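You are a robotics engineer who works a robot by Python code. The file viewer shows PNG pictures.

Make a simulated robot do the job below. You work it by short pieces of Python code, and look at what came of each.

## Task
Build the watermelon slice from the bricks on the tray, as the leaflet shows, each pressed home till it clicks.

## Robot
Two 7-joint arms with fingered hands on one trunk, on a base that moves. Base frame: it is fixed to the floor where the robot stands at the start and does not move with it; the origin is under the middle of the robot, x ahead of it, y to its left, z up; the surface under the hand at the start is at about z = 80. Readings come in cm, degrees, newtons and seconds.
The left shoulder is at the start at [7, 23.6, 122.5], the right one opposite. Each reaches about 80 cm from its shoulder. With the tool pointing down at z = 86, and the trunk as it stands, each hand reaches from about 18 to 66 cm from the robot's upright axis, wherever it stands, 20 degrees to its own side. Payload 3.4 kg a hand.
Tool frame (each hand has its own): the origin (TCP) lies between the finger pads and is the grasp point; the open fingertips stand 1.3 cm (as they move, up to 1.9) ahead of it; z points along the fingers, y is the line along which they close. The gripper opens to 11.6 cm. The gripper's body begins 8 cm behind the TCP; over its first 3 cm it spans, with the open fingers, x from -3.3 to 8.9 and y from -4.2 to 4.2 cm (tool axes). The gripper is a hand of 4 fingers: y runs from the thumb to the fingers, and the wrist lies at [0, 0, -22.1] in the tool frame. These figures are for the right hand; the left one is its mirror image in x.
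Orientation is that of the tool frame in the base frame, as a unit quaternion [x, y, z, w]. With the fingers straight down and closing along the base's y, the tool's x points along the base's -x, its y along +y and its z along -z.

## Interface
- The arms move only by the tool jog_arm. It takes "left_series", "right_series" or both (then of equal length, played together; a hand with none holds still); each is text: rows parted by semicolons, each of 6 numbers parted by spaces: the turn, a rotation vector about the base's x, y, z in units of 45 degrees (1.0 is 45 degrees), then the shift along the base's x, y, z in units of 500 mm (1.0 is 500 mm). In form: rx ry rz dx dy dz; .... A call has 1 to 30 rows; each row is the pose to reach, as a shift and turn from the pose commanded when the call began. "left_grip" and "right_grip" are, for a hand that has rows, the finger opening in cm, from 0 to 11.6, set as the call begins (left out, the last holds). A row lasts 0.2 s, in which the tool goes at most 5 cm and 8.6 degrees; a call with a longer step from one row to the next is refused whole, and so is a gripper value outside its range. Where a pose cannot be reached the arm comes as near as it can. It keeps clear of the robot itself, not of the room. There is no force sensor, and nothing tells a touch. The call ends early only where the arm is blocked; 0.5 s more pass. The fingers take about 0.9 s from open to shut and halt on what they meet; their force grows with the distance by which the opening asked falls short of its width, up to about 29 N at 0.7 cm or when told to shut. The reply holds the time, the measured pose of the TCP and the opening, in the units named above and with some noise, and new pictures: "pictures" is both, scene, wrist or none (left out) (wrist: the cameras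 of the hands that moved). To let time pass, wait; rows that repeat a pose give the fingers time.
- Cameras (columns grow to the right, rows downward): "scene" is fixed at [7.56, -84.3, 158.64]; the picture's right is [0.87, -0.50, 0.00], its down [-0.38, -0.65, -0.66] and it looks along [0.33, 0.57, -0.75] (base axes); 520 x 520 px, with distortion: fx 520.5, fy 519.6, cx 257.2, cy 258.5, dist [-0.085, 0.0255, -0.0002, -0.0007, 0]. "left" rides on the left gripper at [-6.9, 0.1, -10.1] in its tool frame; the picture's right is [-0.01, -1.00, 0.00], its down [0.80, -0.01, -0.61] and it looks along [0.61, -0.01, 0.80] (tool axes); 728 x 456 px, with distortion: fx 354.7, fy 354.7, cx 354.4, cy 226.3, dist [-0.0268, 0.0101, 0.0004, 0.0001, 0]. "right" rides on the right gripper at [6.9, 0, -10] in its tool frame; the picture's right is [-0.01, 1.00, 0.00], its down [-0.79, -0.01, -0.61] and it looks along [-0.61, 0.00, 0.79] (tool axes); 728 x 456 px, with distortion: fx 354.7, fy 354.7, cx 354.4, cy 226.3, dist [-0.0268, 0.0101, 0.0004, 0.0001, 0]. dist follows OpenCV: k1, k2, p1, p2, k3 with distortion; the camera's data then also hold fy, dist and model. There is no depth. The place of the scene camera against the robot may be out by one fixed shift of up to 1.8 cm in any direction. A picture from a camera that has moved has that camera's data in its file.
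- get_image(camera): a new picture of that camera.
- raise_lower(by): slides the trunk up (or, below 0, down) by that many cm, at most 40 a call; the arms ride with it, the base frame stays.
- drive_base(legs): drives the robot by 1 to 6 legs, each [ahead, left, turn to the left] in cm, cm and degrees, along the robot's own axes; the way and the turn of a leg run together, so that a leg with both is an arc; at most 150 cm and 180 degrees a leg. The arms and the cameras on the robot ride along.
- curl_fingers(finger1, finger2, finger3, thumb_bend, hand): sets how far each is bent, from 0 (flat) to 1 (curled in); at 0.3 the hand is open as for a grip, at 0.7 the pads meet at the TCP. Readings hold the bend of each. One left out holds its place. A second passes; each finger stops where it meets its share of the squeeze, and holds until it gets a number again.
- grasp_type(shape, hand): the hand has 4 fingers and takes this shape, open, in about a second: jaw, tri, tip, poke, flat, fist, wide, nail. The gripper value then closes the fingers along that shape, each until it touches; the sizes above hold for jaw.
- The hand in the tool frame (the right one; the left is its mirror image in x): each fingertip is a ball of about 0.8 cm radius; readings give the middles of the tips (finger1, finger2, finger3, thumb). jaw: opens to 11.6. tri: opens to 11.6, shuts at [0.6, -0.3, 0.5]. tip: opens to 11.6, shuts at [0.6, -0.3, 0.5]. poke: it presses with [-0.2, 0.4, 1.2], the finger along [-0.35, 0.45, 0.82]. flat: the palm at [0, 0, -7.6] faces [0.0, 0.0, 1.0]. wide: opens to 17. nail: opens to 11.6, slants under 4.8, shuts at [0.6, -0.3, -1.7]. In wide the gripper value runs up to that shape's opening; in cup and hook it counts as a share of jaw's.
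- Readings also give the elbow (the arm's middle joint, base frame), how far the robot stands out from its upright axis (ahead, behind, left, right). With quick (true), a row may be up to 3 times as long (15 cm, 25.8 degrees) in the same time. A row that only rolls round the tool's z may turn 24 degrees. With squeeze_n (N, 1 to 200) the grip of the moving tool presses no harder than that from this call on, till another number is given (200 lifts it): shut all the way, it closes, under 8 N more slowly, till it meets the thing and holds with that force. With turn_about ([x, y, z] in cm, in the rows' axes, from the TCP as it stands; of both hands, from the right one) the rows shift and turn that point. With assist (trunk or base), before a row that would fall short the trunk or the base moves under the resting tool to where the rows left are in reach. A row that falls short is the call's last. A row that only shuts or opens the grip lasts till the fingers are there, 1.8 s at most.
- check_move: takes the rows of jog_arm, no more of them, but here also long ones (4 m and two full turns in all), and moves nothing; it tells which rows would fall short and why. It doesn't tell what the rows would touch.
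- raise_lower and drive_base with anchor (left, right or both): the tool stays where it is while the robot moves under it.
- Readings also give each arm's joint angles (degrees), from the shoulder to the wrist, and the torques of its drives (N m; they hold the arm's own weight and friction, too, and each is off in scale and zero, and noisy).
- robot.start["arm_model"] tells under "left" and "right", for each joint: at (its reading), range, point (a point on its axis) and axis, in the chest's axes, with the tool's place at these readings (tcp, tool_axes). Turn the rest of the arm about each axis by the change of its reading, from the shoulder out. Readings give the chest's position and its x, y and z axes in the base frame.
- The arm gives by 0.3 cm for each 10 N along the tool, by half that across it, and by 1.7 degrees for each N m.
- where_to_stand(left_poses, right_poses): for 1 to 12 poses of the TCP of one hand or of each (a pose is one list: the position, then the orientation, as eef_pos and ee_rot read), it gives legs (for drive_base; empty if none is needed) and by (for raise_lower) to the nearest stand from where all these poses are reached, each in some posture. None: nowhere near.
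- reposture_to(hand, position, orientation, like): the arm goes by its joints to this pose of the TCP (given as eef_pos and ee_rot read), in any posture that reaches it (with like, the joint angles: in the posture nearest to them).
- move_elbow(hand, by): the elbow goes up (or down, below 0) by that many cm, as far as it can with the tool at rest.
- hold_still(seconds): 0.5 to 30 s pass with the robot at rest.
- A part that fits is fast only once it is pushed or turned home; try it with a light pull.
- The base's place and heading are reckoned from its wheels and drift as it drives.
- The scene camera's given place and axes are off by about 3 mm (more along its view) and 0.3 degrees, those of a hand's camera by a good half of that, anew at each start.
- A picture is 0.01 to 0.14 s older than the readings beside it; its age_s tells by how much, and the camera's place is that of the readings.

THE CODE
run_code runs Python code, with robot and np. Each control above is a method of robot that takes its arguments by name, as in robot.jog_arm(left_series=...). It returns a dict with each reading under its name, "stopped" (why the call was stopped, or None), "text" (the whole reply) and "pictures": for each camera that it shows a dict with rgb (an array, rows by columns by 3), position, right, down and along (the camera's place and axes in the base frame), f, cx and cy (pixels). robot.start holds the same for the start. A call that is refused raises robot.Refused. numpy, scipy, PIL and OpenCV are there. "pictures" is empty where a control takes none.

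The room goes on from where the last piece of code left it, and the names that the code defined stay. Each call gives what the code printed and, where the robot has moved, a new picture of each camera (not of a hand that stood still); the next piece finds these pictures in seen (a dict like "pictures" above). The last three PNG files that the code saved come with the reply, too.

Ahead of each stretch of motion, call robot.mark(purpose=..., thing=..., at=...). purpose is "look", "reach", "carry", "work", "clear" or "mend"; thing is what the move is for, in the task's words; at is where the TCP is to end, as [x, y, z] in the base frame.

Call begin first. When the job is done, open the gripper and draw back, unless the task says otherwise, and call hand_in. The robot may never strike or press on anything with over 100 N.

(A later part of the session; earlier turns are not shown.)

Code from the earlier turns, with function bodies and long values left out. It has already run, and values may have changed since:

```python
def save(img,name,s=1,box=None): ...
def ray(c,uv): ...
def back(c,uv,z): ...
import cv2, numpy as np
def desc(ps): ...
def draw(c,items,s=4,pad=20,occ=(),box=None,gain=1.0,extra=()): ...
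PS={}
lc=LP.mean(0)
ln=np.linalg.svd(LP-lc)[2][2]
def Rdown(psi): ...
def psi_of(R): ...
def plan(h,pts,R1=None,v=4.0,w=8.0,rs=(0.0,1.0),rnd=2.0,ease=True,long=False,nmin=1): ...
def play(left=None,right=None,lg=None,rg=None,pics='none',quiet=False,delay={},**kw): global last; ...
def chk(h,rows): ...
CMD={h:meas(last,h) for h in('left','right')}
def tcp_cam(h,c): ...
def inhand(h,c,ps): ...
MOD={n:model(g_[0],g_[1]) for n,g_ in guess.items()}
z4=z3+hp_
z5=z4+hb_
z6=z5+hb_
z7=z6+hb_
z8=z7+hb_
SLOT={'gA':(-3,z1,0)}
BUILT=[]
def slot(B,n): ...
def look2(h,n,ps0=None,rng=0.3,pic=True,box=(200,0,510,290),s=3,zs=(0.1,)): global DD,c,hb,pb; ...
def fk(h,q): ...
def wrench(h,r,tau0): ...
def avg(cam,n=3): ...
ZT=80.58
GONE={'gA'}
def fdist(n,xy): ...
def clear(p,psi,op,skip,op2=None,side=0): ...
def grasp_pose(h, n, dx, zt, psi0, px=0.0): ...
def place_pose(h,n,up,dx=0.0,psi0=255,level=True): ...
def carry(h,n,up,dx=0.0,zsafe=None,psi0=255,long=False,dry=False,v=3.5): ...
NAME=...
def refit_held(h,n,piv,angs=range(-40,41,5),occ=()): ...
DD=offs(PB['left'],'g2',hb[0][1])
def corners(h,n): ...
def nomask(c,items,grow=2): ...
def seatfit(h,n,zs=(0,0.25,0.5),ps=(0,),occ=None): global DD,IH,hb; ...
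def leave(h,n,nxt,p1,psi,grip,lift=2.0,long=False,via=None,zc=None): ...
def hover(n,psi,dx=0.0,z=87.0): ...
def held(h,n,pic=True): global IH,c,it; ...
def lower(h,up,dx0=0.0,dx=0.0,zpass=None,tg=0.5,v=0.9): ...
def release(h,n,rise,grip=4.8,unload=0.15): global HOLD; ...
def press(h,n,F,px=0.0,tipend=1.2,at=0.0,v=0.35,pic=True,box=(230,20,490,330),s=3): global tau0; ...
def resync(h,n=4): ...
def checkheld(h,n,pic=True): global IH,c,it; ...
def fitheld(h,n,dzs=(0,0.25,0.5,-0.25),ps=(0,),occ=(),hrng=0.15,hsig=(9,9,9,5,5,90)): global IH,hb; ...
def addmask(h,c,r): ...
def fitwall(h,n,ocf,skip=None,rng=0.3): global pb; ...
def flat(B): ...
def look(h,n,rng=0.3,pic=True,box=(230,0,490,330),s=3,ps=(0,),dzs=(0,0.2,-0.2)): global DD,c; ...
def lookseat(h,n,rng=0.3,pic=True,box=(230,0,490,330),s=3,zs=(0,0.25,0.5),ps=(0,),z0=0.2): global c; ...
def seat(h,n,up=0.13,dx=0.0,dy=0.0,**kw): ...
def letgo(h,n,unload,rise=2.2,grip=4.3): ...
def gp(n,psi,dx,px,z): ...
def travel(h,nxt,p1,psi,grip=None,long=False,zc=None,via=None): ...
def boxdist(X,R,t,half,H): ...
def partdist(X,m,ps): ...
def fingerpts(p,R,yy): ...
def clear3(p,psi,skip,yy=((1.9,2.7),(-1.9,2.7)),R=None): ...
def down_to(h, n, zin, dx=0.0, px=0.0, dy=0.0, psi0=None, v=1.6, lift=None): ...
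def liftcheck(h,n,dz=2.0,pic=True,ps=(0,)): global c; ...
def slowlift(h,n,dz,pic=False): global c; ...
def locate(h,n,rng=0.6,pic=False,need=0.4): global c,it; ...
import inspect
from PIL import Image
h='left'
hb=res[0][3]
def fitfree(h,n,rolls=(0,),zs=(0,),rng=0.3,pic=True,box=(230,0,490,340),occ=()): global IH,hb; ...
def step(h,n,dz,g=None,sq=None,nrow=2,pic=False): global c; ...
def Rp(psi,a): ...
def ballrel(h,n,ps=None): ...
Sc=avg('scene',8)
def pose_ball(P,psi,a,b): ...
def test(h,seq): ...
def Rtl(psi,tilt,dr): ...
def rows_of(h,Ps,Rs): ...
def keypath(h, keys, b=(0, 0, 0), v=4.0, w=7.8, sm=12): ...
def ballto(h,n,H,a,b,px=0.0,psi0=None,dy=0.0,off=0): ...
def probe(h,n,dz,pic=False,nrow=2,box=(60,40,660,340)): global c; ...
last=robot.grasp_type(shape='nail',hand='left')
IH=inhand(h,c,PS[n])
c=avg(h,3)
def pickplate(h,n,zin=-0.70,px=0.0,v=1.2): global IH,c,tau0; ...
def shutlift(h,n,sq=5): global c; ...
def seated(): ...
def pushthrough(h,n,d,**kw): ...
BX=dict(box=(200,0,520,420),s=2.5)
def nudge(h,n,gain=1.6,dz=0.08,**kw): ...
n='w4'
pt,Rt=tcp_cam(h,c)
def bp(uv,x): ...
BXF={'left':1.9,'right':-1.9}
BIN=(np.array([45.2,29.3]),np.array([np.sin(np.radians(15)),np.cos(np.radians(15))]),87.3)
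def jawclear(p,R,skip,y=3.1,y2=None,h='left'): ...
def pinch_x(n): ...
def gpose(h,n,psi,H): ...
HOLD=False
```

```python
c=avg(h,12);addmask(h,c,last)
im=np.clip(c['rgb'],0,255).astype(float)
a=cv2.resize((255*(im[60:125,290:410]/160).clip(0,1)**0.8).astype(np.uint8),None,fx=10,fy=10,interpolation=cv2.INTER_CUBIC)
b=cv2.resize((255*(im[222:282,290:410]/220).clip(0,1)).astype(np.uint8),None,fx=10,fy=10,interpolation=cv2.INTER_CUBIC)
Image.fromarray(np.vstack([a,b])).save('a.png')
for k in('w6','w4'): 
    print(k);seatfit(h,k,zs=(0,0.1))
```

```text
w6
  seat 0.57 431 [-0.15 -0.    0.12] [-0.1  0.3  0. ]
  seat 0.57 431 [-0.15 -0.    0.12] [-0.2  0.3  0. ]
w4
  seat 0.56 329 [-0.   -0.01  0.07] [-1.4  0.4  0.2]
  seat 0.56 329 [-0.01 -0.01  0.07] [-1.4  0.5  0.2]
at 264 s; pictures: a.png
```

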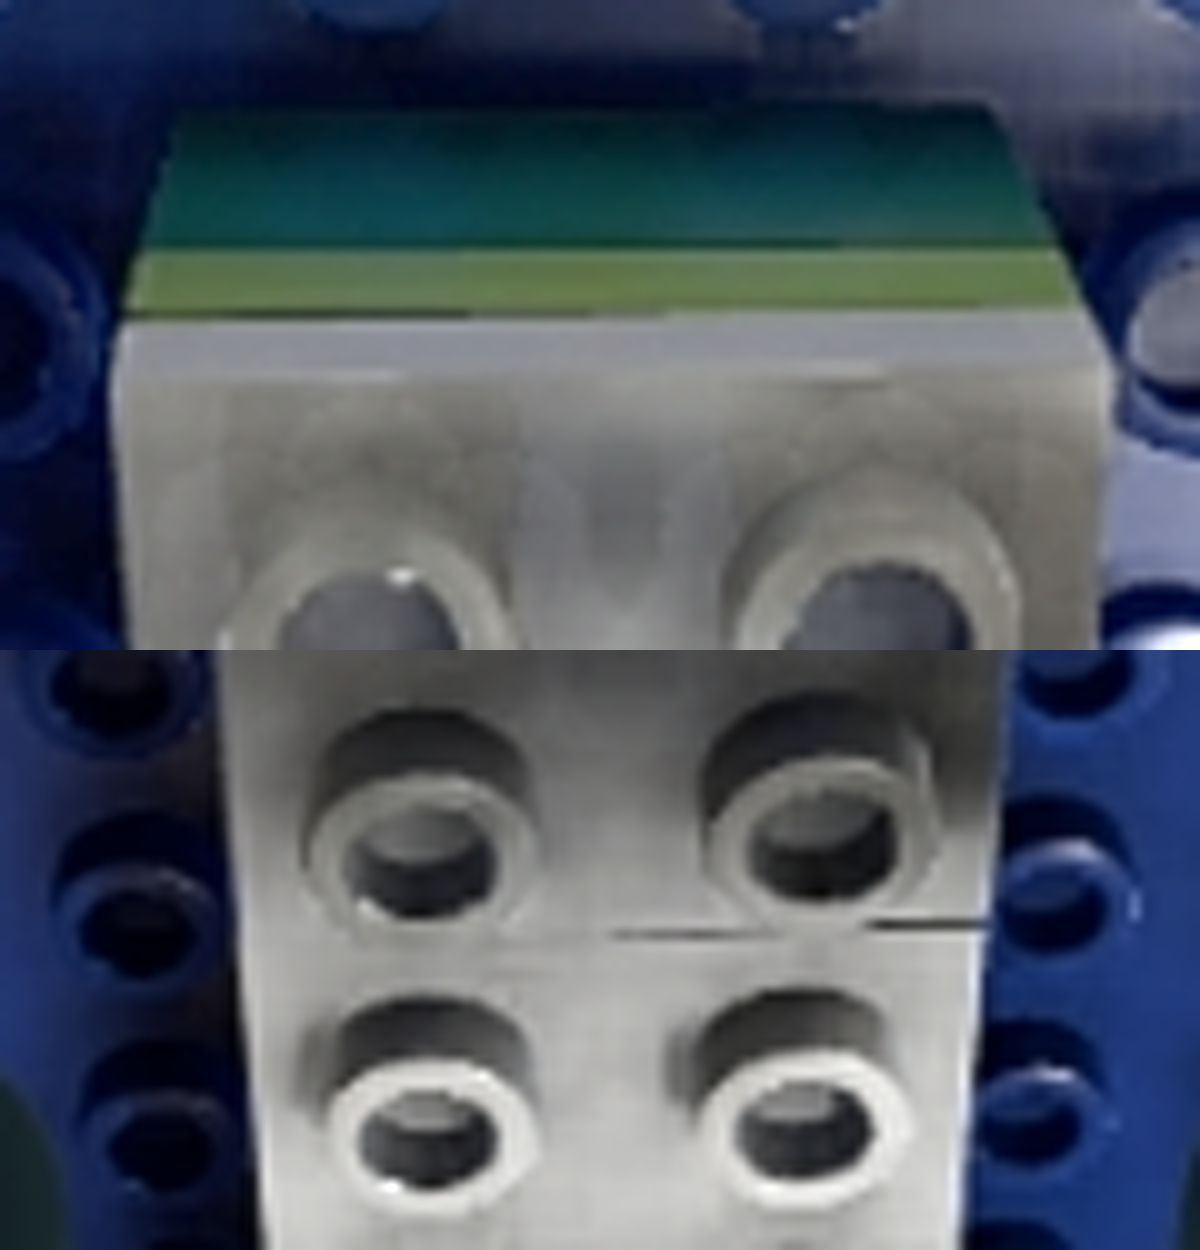

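```python
pt,Rt=tcp_cam(h,c);tau0=last['left_joint torques']
d=Rt@np.array([IH[1][0],IH[1][1]+0.15,0]);d[2]=0;p0=CMD[h][0]
robot.mark(purpose='work',thing=NAME[n],at=(p0+d-[0,0,2.4]).round(1).tolist())
play(left=plan(h,[p0+d-[0,0,0.5],p0+d-[0,0,1.8]],v=0.45,ease=False,rnd=0.3),lg=1.6,squeeze_n=8,quiet=True)
play(left=np.array([[0,0,0,0,0,-z/50] for z in(0.45,0.9,1.3,1.6)]),squeeze_n=2)
print(wrench(h,last,tau0)[0],last['left_fingertips'])
lookseat(h,n,z0=0,zs=(0,0.15),**BX)
```

```text
l t266.9 [ 39.86 -13.83  83.8 ] psi 255.9 err [0.08 0.02 1.38] [ 0.17 -0.86  0.05] w 1.8 q [  48   14  -84  107 -134   96   87]
[ 7.   1.6 35.4] [[-1.89, 1.5, -1.83], [1.92, 1.48, -1.79], [1.84, -1.49, -2.05], [-1.86, -1.52, -2.01]]
 plate [  38.73  -18.27   80.49 -103.87    0.2     0.14] 0.44 [(0.33, [-0.12, -0.03, 0.06])] cam-cmd [0.06 0.33 1.33]
  seat 0.51 220 [ 0.01 -0.01 -0.02] [-0.1  0.3  0.2]
  seat 0.5 221 [ 0.01 -0.01 -0.02] [-0.1  0.2  0.2]
  in tool [ 0.09 -0.04  0.07]
at 267 s; pictures: scene, left, a.png
```

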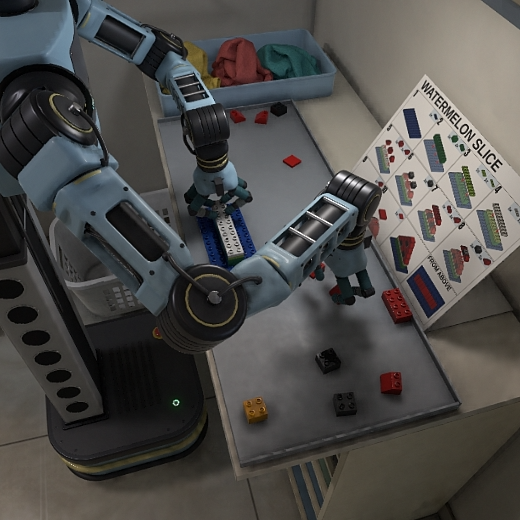

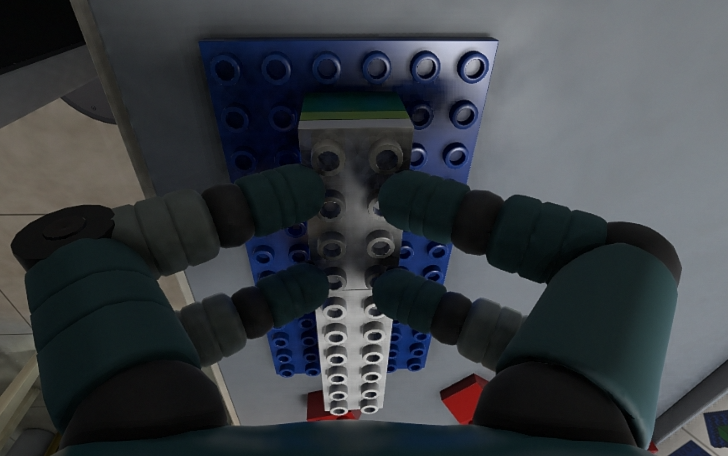

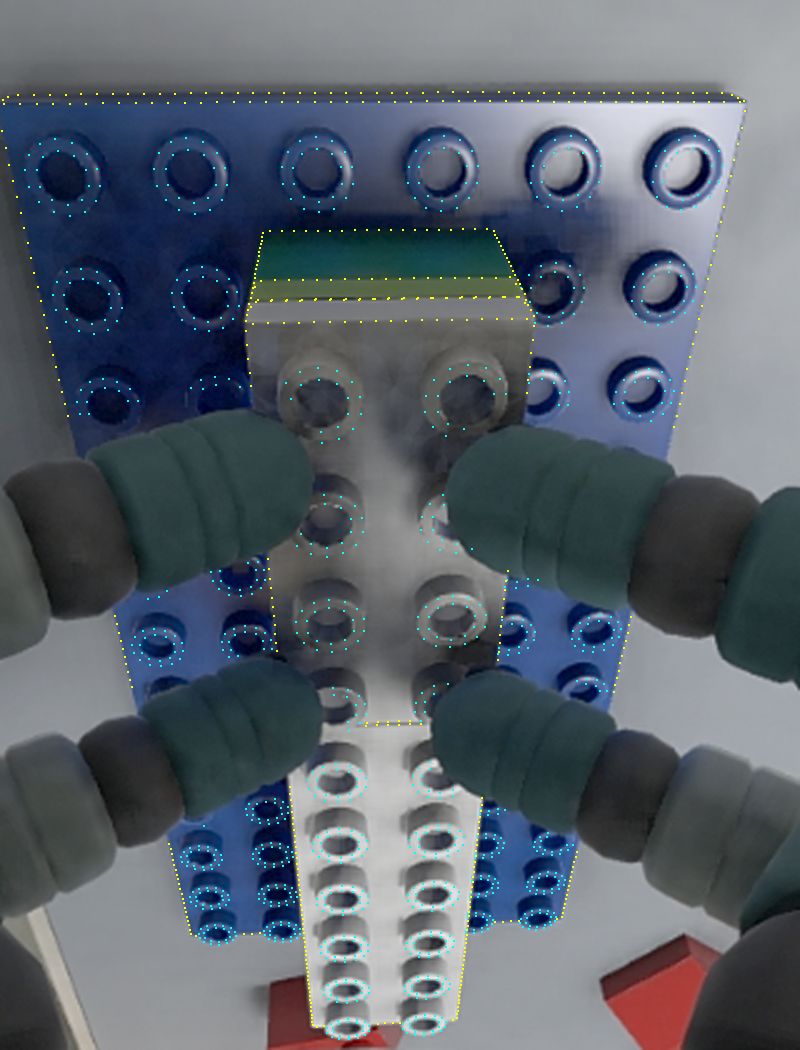

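```python
def liftoff(h,n,dz):
    p0=CMD[h][0];robot.mark(purpose='clear',thing=NAME[n],at=(p0+[0,0,dz]).round(1).tolist())
    play(**{h:plan(h,[p0+[0,0,dz]],v=1.3,ease=False)},quiet=True)
liftoff(h,n,4.6)
c=avg(h,6);addmask(h,c,last);lookseat(h,'w4',z0=0,zs=(0,),pic=False)
last=robot.grasp_type(shape='jaw',hand='left')
n='r2';psi=275.3
travel(h,n,gpose(h,n,psi,4.0),psi,grip=4.6,zc=CMD[h][0][2]+0.3) if False else None
p1=gpose(h,n,psi,4.2);p0=CMD[h][0];u=(p1-p0)/np.linalg.norm(p1-p0)
rows=plan(h,[p0+u*4+[0,0,1.0],p1-u*3+[0,0,1.5],p1],Rdown(psi),rs=(0.05,0.95),rnd=3);print(chk(h,rows).split('\n')[0])
robot.mark(purpose='reach',thing=NAME[n],at=p1.round(1).tolist());play(left=rows,lg=4.6,squeeze_n=14)
locate(h,n);print(ballrel(h,n))
```

```text
plate [  38.87  -18.3    80.5  -103.77    0.1    -0.01] 0.44 [] cam-cmd [0.03 0.3  0.05]
  seat 0.62 290 [ 0.   -0.    0.01] [-0.3  0.3  0.1]
  in tool [ 0.04 -0.07  3.36]
every row is in reach
l t272.7 [54.2  19.69 85.43] psi 275.5 err [ 0.03 -0.07  0.15] [ 0.34 -0.31  0.21] w 4.59 q [  39   76  -62  116 -110   75   58]
r2 [54.83 16.98 80.41  4.54] 0.67 in tool [ 3.06 -0.42  4.98] cam-cmd [-0.06  0.23  0.11]
[[-3.61, 4.93, 4.55], [-3.6, 1.11, 4.46], [2.69, 1.27, 4.46], [2.57, 4.98, 4.41]]
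at 273 s; pictures: scene, left
```

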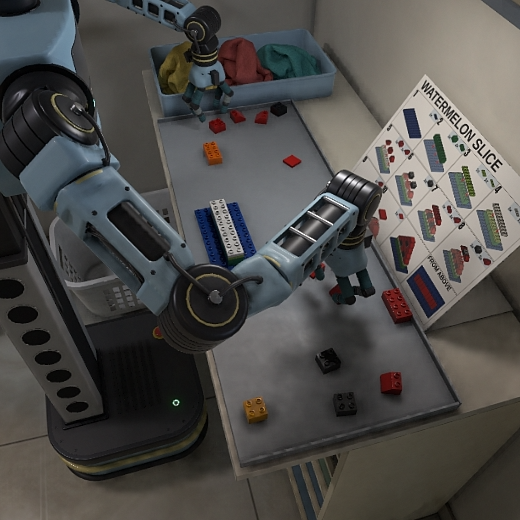

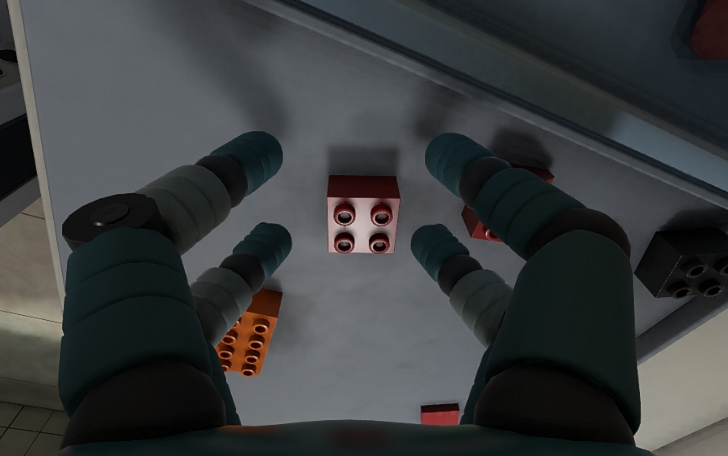

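```python
print('rim',[back(c,uv,87.3).round(1) for uv in((385,8),(560,100),(720,186))],'lip',[back(c,uv,81.7).round(1) for uv in((290,12),(500,105),(720,220))])
BXS=dict(box=(230,100,490,400),s=3)
CURL={'left':[0.70],'right':[0.70]}
def curl(h,v):
    global last
    last=robot.curl_fingers(finger2=v,finger3=v,hand=h);print('  curl',v,last[h+'_fingertips'][1:3],last['stopped'])
def godown(h,n,H=1.38,psi0=None,v=1.6,grip=None,dy=0.0):
    global tau0,IH
    pt,Rt=tcp_cam(h,c);R,t=PS[n];y=desc(PS[n])[3];per=90 if(MOD[n]['L']==2 and MOD[n]['kind']!='slope') else 180
    ps=psi_of(Rt) if psi0 is None else psi0;psi=y+per*np.round((ps-y)/per);Rg=Rdown(psi)
    tgt=t+R@[pinch_x(n),0,0]+[0,0,H+0.5]-Rg@[BXF[h],dy,0];pc=CMD[h][0]+tgt-pt
    print(' clear',jawclear(tgt,Rg,n,y=abs(last[h+'_fingertips'][0][1]),h=h))
    robot.mark(purpose='reach',thing=NAME[n],at=tgt.round(1).tolist())
    hh=min(2.3,(CMD[h][0][2]-pc[2])*0.75)
    play(**{h:plan(h,[pc+[0,0,hh],pc],Rg@Rt.T@CMD[h][1],v=v,rs=(0,0.4),rnd=0.8),h[0]+'g':grip},squeeze_n=14);tau0=last[h+'_joint torques']
    locate(h,n);IH=inhand(h,c,PS[n]);print(' ',ballrel(h,n)[1:3])
def griplift(h,n,dz=2.6):
    global c,HOLD
    curl(h,0.70);HOLD=True
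    robot.mark(purpose='carry',thing=NAME[n],at=(CMD[h][0]+[0,0,dz]).round(1).tolist())
    rows=np.zeros((3,6));rows[:,5]=np.array([0.25,0.6,1.0])*dz/50;play(**{h:rows})
    c=avg(h,3);addmask(h,c,last);i1=fitheld(h,n,ps=(0,5,-5));print(' held',desc(hb[0][1]),i1['good'],'in tool',IH[1].round(2),last[h+'_fingertips'][1:3])
    save(draw(c,hb,s=3,gain=1.6,pad=40),'a.png');return i1['good']
godown(h,n)
if abs(IH[1][0]-BXF[h])<0.25 and abs(IH[1][1])<0.3: griplift(h,n)
```

```text
rim [array([54.1, 26. , 87.3]), array([58.3, 24.7, 87.3]), array([63.6, 23. , 87.3])] lip [array([51.5, 25.1, 81.7]), array([59.5, 22.8, 81.7]), array([72.1, 18.6, 81.7])]
 clear [(5.4, 'or'), (0.7, 's7'), (6.0, 'bin'), (1.2, 's7')]
l t273.8 [54.75 18.54 82.29] psi 274.3 err [ 0.01 -0.11  0.11] [-0.04 -0.25 -0.11] w 4.59 q [  38   71  -64  111 -114   73   57]
r2 [54.82 17.06 80.55  4.48] 0.63 in tool [ 1.7  -0.14  1.8 ] cam-cmd [-0.19  0.1   0.16]
  [[-3.28, -0.18, 1.31], [3.01, -0.13, 1.26]]
  curl 0.7 [[1.92, 2.04, 0.62], [1.87, -1.93, 0.71]] None
l t276.2 [54.53 18.48 84.86] psi 274.5 err [-0.21 -0.17  0.08] [-0.04 -0.25  0.06] w 4.69 q [  40   73  -62  114 -111   76   58]
 held [54.51 17.23 82.99  3.49  0.    0.15] 0.63 in tool [1.66 0.1  1.9 ] [[1.78, 1.96, 0.66], [1.92, -1.79, 0.67]]
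at 276 s; pictures: scene, left, a.png
```

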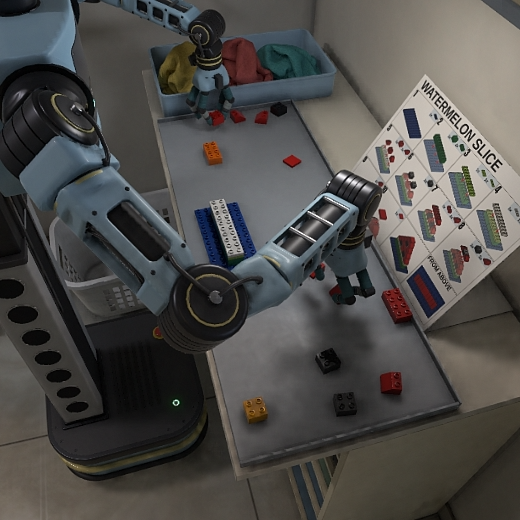

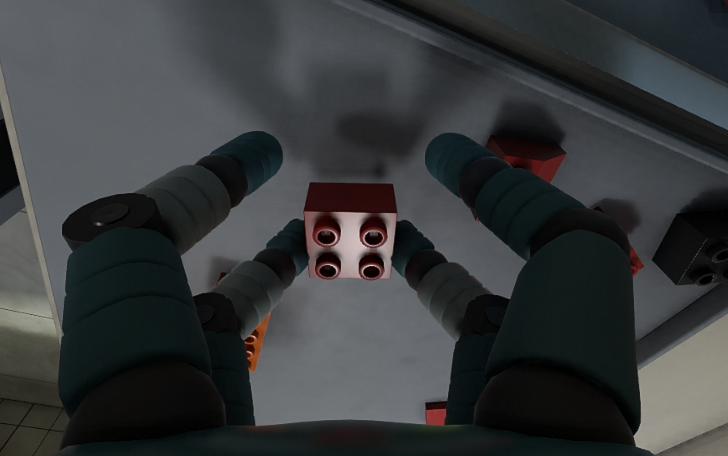

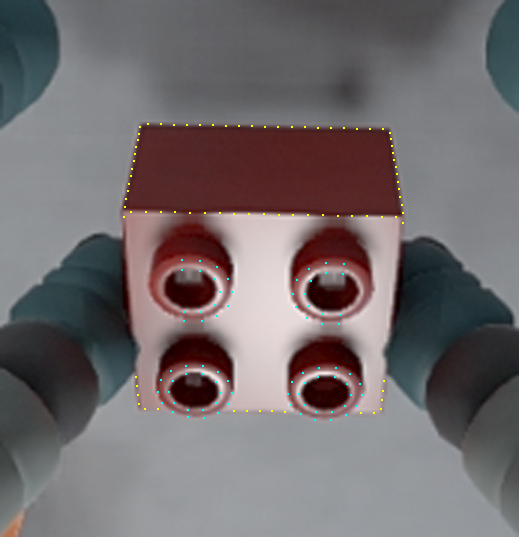

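```python
rows=carry(h,n,1.3,dx=0.0,psi0=255.6,v=4.0)
look(h,n,rng=0.5,**BXS)
if np.abs(DD[0][:2]).max()<0.7 and DD[0][2]>0.9:
    lower(h,0.72,tg=0.6,v=0.4);tau0=last['left_joint torques'];look(h,n,**BXS)
```

```text
l t279.5 [ 39.34 -17.27  87.43] psi 257.3 err [ 0.   -0.33 -0.08] [ 0.14 -0.18  0.19] w 4.69 q [  54    7  -83  103 -125   99   90]
 held [1.66 0.09 1.9 ] 0.59 | plate [  38.81  -18.37   80.47 -103.75   -0.02    0.05] 0.4 [] | OFF [0.16 0.05 1.13] rot [ 0.1 -0.3  0.3] | cam-cmd [-0.07  0.   -0.18]
l t280.9 [ 39.32 -16.81  87.1 ] psi 256.8 err [-0.02 -0.03 -0.01] [-0.16 -0.28 -0.11] w 4.69 q [  54    8  -83  103 -125   98   90]
 held [1.68 0.12 1.93] 0.58 | plate [  38.73  -18.3    80.56 -103.75    0.08    0.12] 0.39 [] | OFF [-0.14  0.05  0.74] rot [-0.4 -0.3 -0.4] | cam-cmd [-0.05  0.21 -0.04]
at 281 s; pictures: scene, left, a.png
```

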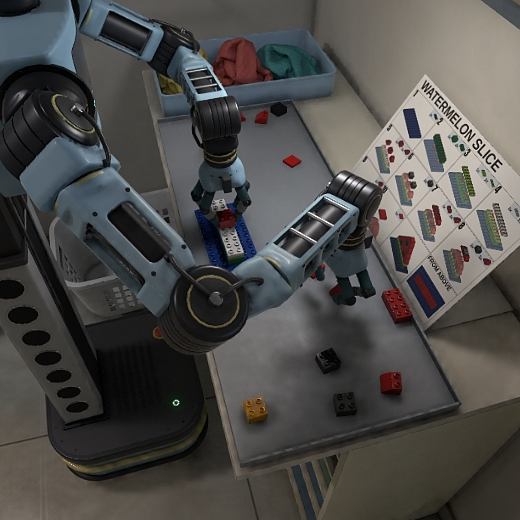

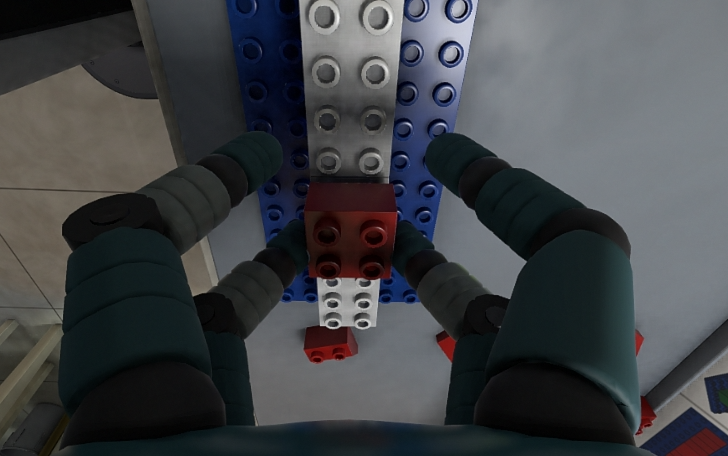

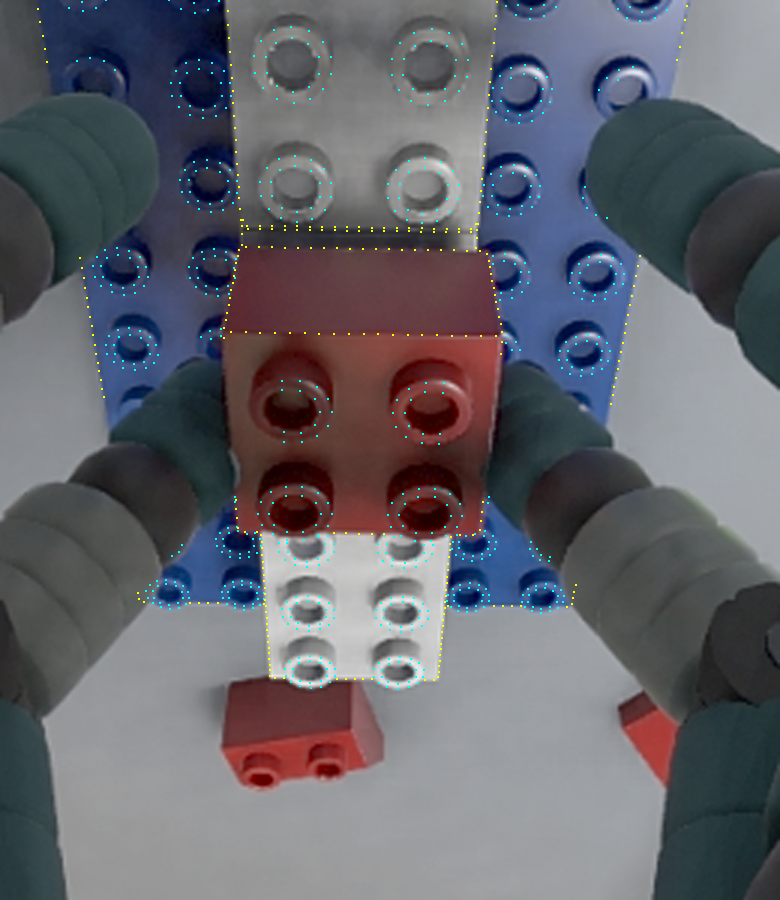

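```python
import inspect
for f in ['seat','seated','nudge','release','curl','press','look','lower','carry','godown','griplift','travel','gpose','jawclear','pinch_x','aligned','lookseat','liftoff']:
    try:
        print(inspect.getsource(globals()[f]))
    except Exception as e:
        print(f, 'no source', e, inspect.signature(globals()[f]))
print(BX, BXS, BXF, DD)
```

```text
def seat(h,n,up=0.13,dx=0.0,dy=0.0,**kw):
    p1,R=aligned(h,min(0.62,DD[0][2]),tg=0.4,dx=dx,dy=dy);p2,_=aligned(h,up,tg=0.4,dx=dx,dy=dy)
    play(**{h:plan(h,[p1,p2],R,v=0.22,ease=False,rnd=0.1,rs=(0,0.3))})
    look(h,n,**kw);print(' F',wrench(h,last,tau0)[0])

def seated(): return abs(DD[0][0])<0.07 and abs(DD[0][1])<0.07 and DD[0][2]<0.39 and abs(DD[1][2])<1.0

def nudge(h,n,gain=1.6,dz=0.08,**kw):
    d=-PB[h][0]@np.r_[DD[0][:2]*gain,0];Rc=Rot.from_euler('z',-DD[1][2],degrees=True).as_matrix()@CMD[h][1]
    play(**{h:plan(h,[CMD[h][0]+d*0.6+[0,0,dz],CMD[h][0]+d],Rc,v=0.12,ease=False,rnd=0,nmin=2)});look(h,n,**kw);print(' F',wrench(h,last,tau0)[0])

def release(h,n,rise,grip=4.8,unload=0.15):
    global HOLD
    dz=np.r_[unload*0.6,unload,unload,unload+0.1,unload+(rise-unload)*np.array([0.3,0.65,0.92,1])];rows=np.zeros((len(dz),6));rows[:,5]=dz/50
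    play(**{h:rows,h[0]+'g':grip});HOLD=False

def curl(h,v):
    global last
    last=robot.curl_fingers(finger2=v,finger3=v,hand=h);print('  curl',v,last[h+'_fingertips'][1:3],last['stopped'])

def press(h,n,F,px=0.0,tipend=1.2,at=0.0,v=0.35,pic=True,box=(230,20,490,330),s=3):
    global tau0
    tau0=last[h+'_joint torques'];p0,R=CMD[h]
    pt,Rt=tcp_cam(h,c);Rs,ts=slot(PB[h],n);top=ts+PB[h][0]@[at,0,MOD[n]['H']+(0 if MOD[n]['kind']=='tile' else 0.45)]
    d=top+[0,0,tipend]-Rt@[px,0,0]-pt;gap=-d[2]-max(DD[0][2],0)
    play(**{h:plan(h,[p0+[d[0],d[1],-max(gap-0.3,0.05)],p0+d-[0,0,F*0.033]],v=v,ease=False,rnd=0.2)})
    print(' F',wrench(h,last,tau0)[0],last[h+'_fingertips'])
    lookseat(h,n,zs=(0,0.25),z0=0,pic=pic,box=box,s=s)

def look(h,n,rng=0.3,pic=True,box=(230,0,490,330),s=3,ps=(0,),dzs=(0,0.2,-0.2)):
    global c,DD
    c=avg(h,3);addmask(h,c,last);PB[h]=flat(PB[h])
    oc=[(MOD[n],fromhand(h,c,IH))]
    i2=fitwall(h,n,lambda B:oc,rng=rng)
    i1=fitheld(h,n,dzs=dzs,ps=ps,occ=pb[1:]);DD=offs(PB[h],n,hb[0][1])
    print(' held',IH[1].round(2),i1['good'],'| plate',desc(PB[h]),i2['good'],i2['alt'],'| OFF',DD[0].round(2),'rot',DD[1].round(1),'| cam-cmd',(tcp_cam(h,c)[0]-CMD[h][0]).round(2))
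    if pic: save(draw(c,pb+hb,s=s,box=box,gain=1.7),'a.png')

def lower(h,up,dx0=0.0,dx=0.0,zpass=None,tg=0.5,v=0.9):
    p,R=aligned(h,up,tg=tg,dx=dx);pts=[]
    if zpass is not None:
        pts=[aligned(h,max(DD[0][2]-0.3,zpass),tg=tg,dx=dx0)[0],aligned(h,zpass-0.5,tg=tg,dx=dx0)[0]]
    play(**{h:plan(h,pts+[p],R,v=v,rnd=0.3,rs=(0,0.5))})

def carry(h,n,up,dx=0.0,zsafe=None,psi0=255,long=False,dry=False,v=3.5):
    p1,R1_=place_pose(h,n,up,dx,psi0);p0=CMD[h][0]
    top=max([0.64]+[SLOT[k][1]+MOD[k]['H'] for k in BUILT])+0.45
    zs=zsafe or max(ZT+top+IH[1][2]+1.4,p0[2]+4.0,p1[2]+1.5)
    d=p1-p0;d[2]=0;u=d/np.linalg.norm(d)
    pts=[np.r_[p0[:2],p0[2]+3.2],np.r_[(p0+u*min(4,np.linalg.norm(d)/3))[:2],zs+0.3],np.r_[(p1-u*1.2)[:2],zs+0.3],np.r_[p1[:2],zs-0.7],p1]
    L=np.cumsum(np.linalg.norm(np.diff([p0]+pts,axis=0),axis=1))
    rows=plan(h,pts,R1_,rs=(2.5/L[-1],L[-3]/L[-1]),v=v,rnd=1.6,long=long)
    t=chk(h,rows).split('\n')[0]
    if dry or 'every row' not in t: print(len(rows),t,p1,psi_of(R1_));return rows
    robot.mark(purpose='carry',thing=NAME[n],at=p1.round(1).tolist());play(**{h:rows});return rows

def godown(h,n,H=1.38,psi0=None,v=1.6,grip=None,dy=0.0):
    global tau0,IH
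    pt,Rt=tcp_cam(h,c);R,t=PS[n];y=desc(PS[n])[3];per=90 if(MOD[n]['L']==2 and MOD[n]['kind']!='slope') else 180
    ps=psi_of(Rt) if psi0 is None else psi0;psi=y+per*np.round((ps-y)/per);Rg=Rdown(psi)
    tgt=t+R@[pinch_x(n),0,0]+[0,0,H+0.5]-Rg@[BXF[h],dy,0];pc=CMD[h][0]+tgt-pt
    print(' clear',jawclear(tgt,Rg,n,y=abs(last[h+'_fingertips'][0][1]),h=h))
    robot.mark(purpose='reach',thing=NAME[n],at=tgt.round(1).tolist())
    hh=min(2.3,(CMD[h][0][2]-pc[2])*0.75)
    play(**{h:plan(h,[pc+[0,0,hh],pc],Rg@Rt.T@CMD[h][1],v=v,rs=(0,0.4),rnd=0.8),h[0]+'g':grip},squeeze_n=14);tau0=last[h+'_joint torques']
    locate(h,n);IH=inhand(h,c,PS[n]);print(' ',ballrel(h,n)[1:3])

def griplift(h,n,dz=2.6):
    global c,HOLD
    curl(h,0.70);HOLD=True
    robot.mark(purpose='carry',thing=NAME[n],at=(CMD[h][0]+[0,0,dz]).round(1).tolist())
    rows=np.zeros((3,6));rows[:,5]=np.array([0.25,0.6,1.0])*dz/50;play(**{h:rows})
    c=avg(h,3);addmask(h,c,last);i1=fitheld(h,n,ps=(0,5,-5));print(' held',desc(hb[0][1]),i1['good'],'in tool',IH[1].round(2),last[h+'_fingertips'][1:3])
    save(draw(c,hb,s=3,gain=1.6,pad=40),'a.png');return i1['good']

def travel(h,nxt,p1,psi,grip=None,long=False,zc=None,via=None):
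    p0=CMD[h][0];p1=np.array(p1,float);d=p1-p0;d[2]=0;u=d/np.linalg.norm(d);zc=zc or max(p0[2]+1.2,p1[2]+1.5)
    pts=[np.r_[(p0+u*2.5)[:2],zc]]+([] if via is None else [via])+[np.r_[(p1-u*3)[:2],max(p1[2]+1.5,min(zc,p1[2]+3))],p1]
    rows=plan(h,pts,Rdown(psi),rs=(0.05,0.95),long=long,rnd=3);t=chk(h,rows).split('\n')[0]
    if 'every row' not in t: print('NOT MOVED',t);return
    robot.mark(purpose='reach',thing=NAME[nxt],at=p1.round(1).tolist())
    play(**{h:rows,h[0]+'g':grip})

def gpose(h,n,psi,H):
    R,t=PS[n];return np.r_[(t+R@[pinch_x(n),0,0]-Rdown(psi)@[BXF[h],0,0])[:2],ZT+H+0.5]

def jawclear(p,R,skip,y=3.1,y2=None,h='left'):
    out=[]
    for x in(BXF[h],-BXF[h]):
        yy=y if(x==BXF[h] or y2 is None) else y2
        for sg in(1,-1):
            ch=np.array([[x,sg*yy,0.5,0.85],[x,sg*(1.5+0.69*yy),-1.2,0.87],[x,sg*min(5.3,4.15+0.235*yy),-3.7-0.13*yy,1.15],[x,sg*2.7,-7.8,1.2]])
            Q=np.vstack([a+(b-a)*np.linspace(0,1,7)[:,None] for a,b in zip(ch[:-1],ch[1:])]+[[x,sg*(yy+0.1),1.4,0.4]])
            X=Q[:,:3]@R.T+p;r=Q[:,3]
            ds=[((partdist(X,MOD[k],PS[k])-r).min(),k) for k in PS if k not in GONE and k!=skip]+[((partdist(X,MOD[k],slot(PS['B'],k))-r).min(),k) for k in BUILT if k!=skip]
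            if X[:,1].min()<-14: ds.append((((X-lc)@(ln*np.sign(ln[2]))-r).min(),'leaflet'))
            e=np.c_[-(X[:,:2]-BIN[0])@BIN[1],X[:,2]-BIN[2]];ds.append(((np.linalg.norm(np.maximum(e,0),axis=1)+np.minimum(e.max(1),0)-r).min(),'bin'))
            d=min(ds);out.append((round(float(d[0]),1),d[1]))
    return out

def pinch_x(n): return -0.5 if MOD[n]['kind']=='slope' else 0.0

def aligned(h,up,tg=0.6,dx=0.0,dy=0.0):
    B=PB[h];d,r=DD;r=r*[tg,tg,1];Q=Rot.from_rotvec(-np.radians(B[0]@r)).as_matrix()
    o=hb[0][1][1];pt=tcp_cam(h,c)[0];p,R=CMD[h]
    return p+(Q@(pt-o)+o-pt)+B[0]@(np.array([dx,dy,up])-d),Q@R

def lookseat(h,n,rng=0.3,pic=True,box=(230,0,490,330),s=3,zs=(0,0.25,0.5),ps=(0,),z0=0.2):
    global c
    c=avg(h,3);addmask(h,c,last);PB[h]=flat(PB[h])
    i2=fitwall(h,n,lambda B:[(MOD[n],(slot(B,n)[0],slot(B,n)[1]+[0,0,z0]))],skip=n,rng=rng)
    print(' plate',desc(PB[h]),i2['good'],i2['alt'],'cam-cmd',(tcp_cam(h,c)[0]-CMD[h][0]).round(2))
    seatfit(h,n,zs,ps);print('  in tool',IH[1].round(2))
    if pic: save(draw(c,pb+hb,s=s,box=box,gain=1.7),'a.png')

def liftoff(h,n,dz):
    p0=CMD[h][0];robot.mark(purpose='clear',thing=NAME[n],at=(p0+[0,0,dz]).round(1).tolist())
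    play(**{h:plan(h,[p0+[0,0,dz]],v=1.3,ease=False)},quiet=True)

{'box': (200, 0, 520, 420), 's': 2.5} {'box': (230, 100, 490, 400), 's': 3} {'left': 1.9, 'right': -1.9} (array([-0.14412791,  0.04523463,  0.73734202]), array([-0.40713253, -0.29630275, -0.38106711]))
at 281 s; pictures: none, as the robot has not moved
```

```python
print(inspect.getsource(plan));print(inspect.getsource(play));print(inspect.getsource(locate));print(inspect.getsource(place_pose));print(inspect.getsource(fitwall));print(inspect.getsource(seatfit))
robot.mark(purpose='work',thing=NAME[n],at=(CMD[h][0]-[0,0,0.6]).round(1).tolist())
seat(h,n,**BXS);print(seated())
```

```text
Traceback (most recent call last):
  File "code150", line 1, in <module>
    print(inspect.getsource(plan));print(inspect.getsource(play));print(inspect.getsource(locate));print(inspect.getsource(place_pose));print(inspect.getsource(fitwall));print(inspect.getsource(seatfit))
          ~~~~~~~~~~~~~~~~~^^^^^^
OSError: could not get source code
at 281 s; pictures: none, as the robot has not moved
```

```python
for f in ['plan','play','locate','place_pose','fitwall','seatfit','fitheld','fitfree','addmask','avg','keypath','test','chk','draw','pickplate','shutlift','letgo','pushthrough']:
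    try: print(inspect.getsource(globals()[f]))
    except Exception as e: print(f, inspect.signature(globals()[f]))
robot.mark(purpose='work',thing=NAME[n],at=(CMD[h][0]-[0,0,0.6]).round(1).tolist())
seat(h,n,**BXS);print(seated())
```

```text
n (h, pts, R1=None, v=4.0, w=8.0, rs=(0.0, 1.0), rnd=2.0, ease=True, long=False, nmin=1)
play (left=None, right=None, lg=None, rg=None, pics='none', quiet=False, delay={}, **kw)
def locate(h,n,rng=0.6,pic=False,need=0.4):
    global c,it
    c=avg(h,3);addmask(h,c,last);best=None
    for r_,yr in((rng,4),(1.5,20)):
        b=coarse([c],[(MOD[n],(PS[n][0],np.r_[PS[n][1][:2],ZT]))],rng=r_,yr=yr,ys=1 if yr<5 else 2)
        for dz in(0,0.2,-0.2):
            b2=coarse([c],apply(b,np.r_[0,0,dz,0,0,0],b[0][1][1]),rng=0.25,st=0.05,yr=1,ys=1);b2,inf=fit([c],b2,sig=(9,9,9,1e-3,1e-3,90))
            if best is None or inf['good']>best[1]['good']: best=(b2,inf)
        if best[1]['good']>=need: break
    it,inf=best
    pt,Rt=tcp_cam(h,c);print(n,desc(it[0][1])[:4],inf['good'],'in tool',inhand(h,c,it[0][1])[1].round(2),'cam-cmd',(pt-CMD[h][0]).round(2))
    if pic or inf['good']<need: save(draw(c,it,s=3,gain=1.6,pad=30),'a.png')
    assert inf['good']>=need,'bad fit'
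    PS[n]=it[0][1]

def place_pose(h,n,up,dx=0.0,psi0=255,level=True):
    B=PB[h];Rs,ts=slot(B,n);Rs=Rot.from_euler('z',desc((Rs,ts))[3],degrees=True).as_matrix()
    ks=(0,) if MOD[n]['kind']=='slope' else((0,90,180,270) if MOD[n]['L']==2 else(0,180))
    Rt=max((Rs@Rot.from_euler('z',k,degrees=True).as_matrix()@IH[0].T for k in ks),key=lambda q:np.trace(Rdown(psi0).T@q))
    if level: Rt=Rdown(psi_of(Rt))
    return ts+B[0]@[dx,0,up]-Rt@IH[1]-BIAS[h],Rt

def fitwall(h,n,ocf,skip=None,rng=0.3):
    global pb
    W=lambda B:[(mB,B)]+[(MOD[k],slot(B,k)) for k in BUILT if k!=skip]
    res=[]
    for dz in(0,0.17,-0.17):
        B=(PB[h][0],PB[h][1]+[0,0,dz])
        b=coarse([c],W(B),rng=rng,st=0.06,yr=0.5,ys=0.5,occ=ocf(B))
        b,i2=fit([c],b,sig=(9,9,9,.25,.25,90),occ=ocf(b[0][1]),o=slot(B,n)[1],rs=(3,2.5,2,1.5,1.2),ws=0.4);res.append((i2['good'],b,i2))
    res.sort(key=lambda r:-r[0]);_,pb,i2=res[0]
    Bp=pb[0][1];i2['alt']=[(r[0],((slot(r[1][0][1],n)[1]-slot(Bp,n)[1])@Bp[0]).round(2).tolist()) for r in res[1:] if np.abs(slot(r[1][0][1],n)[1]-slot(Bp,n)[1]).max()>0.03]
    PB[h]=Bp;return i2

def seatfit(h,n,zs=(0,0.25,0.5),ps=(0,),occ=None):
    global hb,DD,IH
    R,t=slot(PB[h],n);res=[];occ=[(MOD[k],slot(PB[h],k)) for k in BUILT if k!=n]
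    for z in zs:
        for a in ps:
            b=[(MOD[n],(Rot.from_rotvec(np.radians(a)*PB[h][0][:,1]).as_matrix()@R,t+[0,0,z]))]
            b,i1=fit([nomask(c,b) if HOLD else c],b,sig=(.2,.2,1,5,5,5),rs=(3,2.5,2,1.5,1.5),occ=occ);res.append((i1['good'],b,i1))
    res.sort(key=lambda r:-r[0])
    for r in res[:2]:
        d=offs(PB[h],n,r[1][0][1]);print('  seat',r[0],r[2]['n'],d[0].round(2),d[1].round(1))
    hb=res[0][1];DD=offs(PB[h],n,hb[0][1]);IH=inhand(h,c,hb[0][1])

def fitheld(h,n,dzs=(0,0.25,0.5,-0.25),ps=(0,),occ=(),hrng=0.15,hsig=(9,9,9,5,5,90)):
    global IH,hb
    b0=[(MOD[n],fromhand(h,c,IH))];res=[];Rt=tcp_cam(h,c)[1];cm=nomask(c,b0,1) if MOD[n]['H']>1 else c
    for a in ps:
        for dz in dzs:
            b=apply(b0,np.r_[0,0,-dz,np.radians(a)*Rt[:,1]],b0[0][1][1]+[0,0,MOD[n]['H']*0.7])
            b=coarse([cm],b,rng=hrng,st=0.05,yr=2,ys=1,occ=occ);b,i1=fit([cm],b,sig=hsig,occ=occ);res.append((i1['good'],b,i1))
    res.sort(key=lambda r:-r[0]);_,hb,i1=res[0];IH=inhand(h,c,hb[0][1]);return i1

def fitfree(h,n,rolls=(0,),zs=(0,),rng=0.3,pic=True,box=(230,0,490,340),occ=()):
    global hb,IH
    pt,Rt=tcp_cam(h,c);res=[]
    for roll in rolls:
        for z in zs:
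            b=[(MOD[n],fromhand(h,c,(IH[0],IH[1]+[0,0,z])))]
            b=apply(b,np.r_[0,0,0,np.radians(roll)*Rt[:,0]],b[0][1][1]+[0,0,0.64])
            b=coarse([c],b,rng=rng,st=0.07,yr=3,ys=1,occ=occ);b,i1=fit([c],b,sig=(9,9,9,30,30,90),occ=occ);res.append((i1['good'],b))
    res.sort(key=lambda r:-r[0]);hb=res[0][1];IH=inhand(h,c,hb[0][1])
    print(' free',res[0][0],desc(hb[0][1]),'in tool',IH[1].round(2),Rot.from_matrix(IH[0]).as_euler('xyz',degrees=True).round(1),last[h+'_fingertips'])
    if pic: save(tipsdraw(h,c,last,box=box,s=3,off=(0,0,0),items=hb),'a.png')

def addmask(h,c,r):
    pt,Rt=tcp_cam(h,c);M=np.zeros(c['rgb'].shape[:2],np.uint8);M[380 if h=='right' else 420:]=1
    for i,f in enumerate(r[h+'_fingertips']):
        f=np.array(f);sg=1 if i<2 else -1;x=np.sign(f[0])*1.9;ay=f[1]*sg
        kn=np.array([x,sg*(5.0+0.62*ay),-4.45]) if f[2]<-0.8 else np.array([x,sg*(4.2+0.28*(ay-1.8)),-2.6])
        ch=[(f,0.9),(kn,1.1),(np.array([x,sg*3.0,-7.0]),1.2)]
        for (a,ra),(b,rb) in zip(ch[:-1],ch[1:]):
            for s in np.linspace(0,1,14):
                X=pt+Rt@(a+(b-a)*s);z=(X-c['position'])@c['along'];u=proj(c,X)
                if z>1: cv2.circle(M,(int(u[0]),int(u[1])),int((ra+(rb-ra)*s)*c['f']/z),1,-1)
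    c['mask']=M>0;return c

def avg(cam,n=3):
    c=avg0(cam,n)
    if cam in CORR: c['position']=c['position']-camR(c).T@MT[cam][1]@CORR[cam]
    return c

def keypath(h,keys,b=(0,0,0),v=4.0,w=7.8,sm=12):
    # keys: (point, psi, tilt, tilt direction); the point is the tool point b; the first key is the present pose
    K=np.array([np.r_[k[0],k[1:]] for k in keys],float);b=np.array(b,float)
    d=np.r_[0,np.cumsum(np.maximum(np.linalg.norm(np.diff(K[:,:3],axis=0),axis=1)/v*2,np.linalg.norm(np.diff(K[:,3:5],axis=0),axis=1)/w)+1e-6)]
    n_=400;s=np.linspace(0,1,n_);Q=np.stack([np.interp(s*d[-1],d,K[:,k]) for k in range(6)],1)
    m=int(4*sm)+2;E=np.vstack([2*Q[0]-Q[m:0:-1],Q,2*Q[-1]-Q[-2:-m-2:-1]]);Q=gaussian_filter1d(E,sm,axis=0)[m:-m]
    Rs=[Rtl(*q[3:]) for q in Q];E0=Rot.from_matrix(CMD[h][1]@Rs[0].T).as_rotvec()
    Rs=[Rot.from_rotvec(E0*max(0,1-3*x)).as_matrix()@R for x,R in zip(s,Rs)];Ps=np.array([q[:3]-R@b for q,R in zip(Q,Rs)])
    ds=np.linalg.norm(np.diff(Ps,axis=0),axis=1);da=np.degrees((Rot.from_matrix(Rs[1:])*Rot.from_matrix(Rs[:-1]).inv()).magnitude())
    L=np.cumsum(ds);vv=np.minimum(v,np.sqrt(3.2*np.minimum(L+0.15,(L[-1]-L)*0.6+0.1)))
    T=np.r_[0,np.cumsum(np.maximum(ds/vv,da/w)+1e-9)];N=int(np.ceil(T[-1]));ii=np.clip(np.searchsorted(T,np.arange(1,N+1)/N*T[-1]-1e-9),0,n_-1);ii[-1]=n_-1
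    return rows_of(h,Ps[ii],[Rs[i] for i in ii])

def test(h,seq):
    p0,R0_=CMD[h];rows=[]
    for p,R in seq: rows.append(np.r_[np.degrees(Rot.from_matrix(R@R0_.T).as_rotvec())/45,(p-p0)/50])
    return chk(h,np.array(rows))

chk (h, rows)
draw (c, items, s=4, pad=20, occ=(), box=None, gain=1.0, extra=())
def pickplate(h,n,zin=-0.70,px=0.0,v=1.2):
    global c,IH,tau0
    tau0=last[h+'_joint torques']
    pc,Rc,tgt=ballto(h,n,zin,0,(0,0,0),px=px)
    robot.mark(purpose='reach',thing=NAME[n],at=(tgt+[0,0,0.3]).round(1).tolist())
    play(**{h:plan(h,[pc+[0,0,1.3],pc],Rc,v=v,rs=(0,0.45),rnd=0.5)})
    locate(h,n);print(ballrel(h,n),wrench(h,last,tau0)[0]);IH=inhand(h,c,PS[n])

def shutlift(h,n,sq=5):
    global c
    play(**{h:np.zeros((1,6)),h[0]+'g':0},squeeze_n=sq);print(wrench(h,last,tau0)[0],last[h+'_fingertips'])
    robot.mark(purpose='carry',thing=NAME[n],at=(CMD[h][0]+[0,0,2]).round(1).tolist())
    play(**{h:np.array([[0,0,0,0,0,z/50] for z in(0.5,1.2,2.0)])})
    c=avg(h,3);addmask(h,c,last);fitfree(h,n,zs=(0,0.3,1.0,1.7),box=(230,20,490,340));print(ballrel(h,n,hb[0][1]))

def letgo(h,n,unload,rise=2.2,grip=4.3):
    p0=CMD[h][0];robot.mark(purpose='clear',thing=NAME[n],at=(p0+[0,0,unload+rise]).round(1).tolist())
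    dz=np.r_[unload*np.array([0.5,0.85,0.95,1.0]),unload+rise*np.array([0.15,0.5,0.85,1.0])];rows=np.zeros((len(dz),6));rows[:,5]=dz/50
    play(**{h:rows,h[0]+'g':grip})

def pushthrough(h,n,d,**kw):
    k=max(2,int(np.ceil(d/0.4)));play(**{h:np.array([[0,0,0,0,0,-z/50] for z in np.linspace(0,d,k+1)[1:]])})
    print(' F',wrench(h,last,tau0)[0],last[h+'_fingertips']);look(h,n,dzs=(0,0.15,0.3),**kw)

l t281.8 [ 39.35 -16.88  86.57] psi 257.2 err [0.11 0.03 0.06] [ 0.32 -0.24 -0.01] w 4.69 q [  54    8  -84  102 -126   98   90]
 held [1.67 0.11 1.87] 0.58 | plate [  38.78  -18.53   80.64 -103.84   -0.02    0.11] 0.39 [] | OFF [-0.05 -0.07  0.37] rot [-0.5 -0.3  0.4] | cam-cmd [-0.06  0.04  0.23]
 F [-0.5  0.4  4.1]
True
at 282 s; pictures: scene, left, a.png
```

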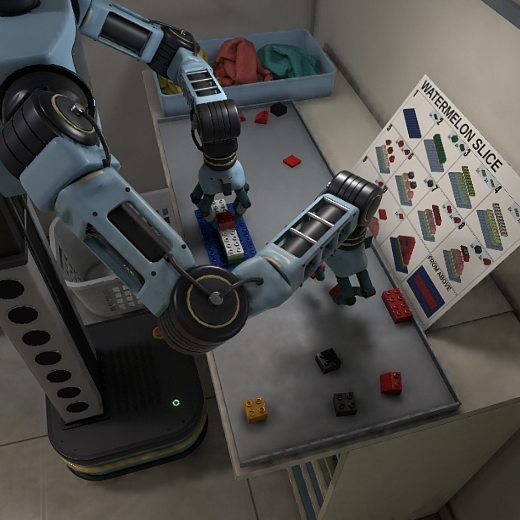

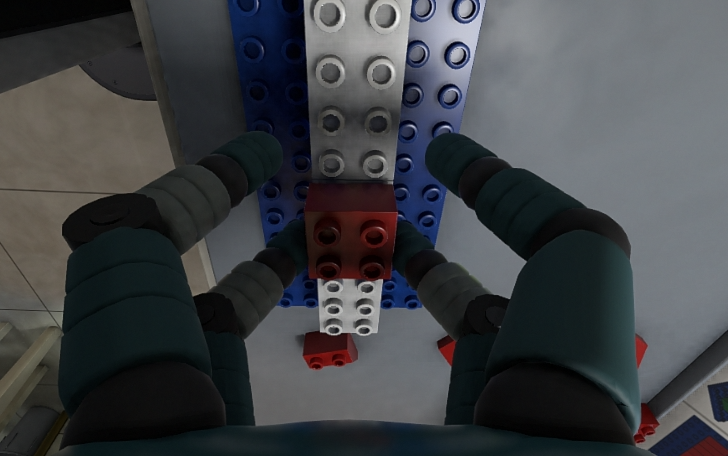

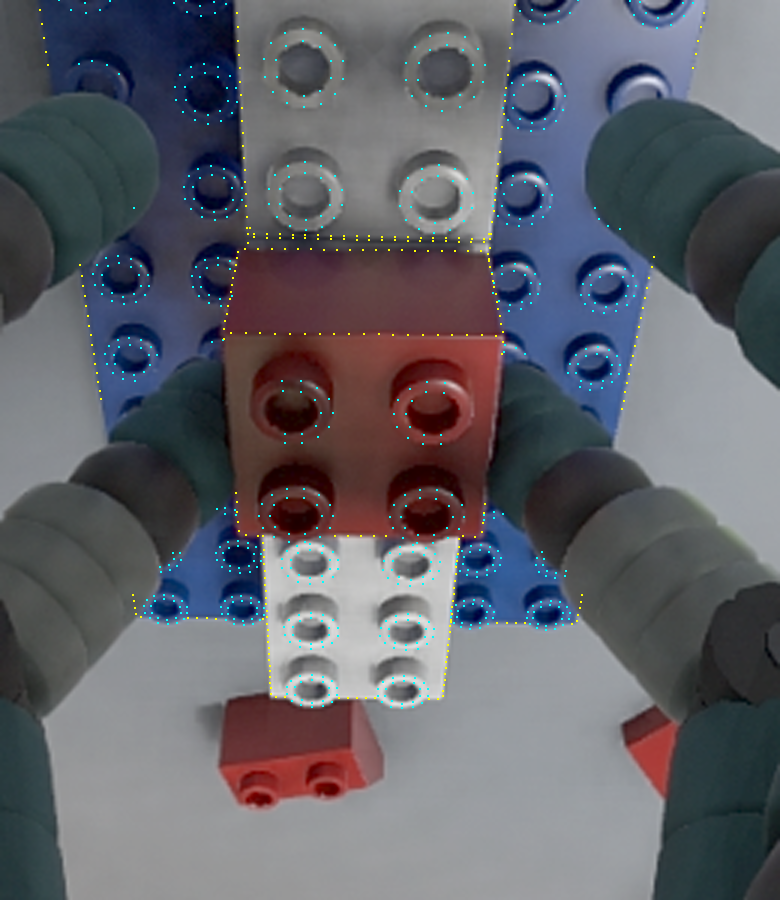

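```python
pushthrough(h,n,0.35,**BXS)
```

```text
l t282.7 [ 39.33 -17.04  86.34] psi 257.2 err [ 0.09 -0.13  0.18] [ 0.32 -0.24 -0.08] w 4.69 q [  54    8  -84  102 -126   98   90]
 F [-0.9  0.1  5.5] [[-1.93, 3.09, 0.42], [1.78, 1.96, 0.66], [1.92, -1.79, 0.67], [-1.88, -3.09, 0.59]]
 held [1.74 0.13 1.62] 0.57 | plate [  38.75  -18.26   80.43 -103.73    0.04    0.05] 0.39 [(0.31, [-0.01, -0.0, 0.05])] | OFF [ 0.01 -0.08  0.32] rot [-0.7 -0.7  0.1] | cam-cmd [-0.08  0.32  0.06]
at 283 s; pictures: scene, left, a.png
```

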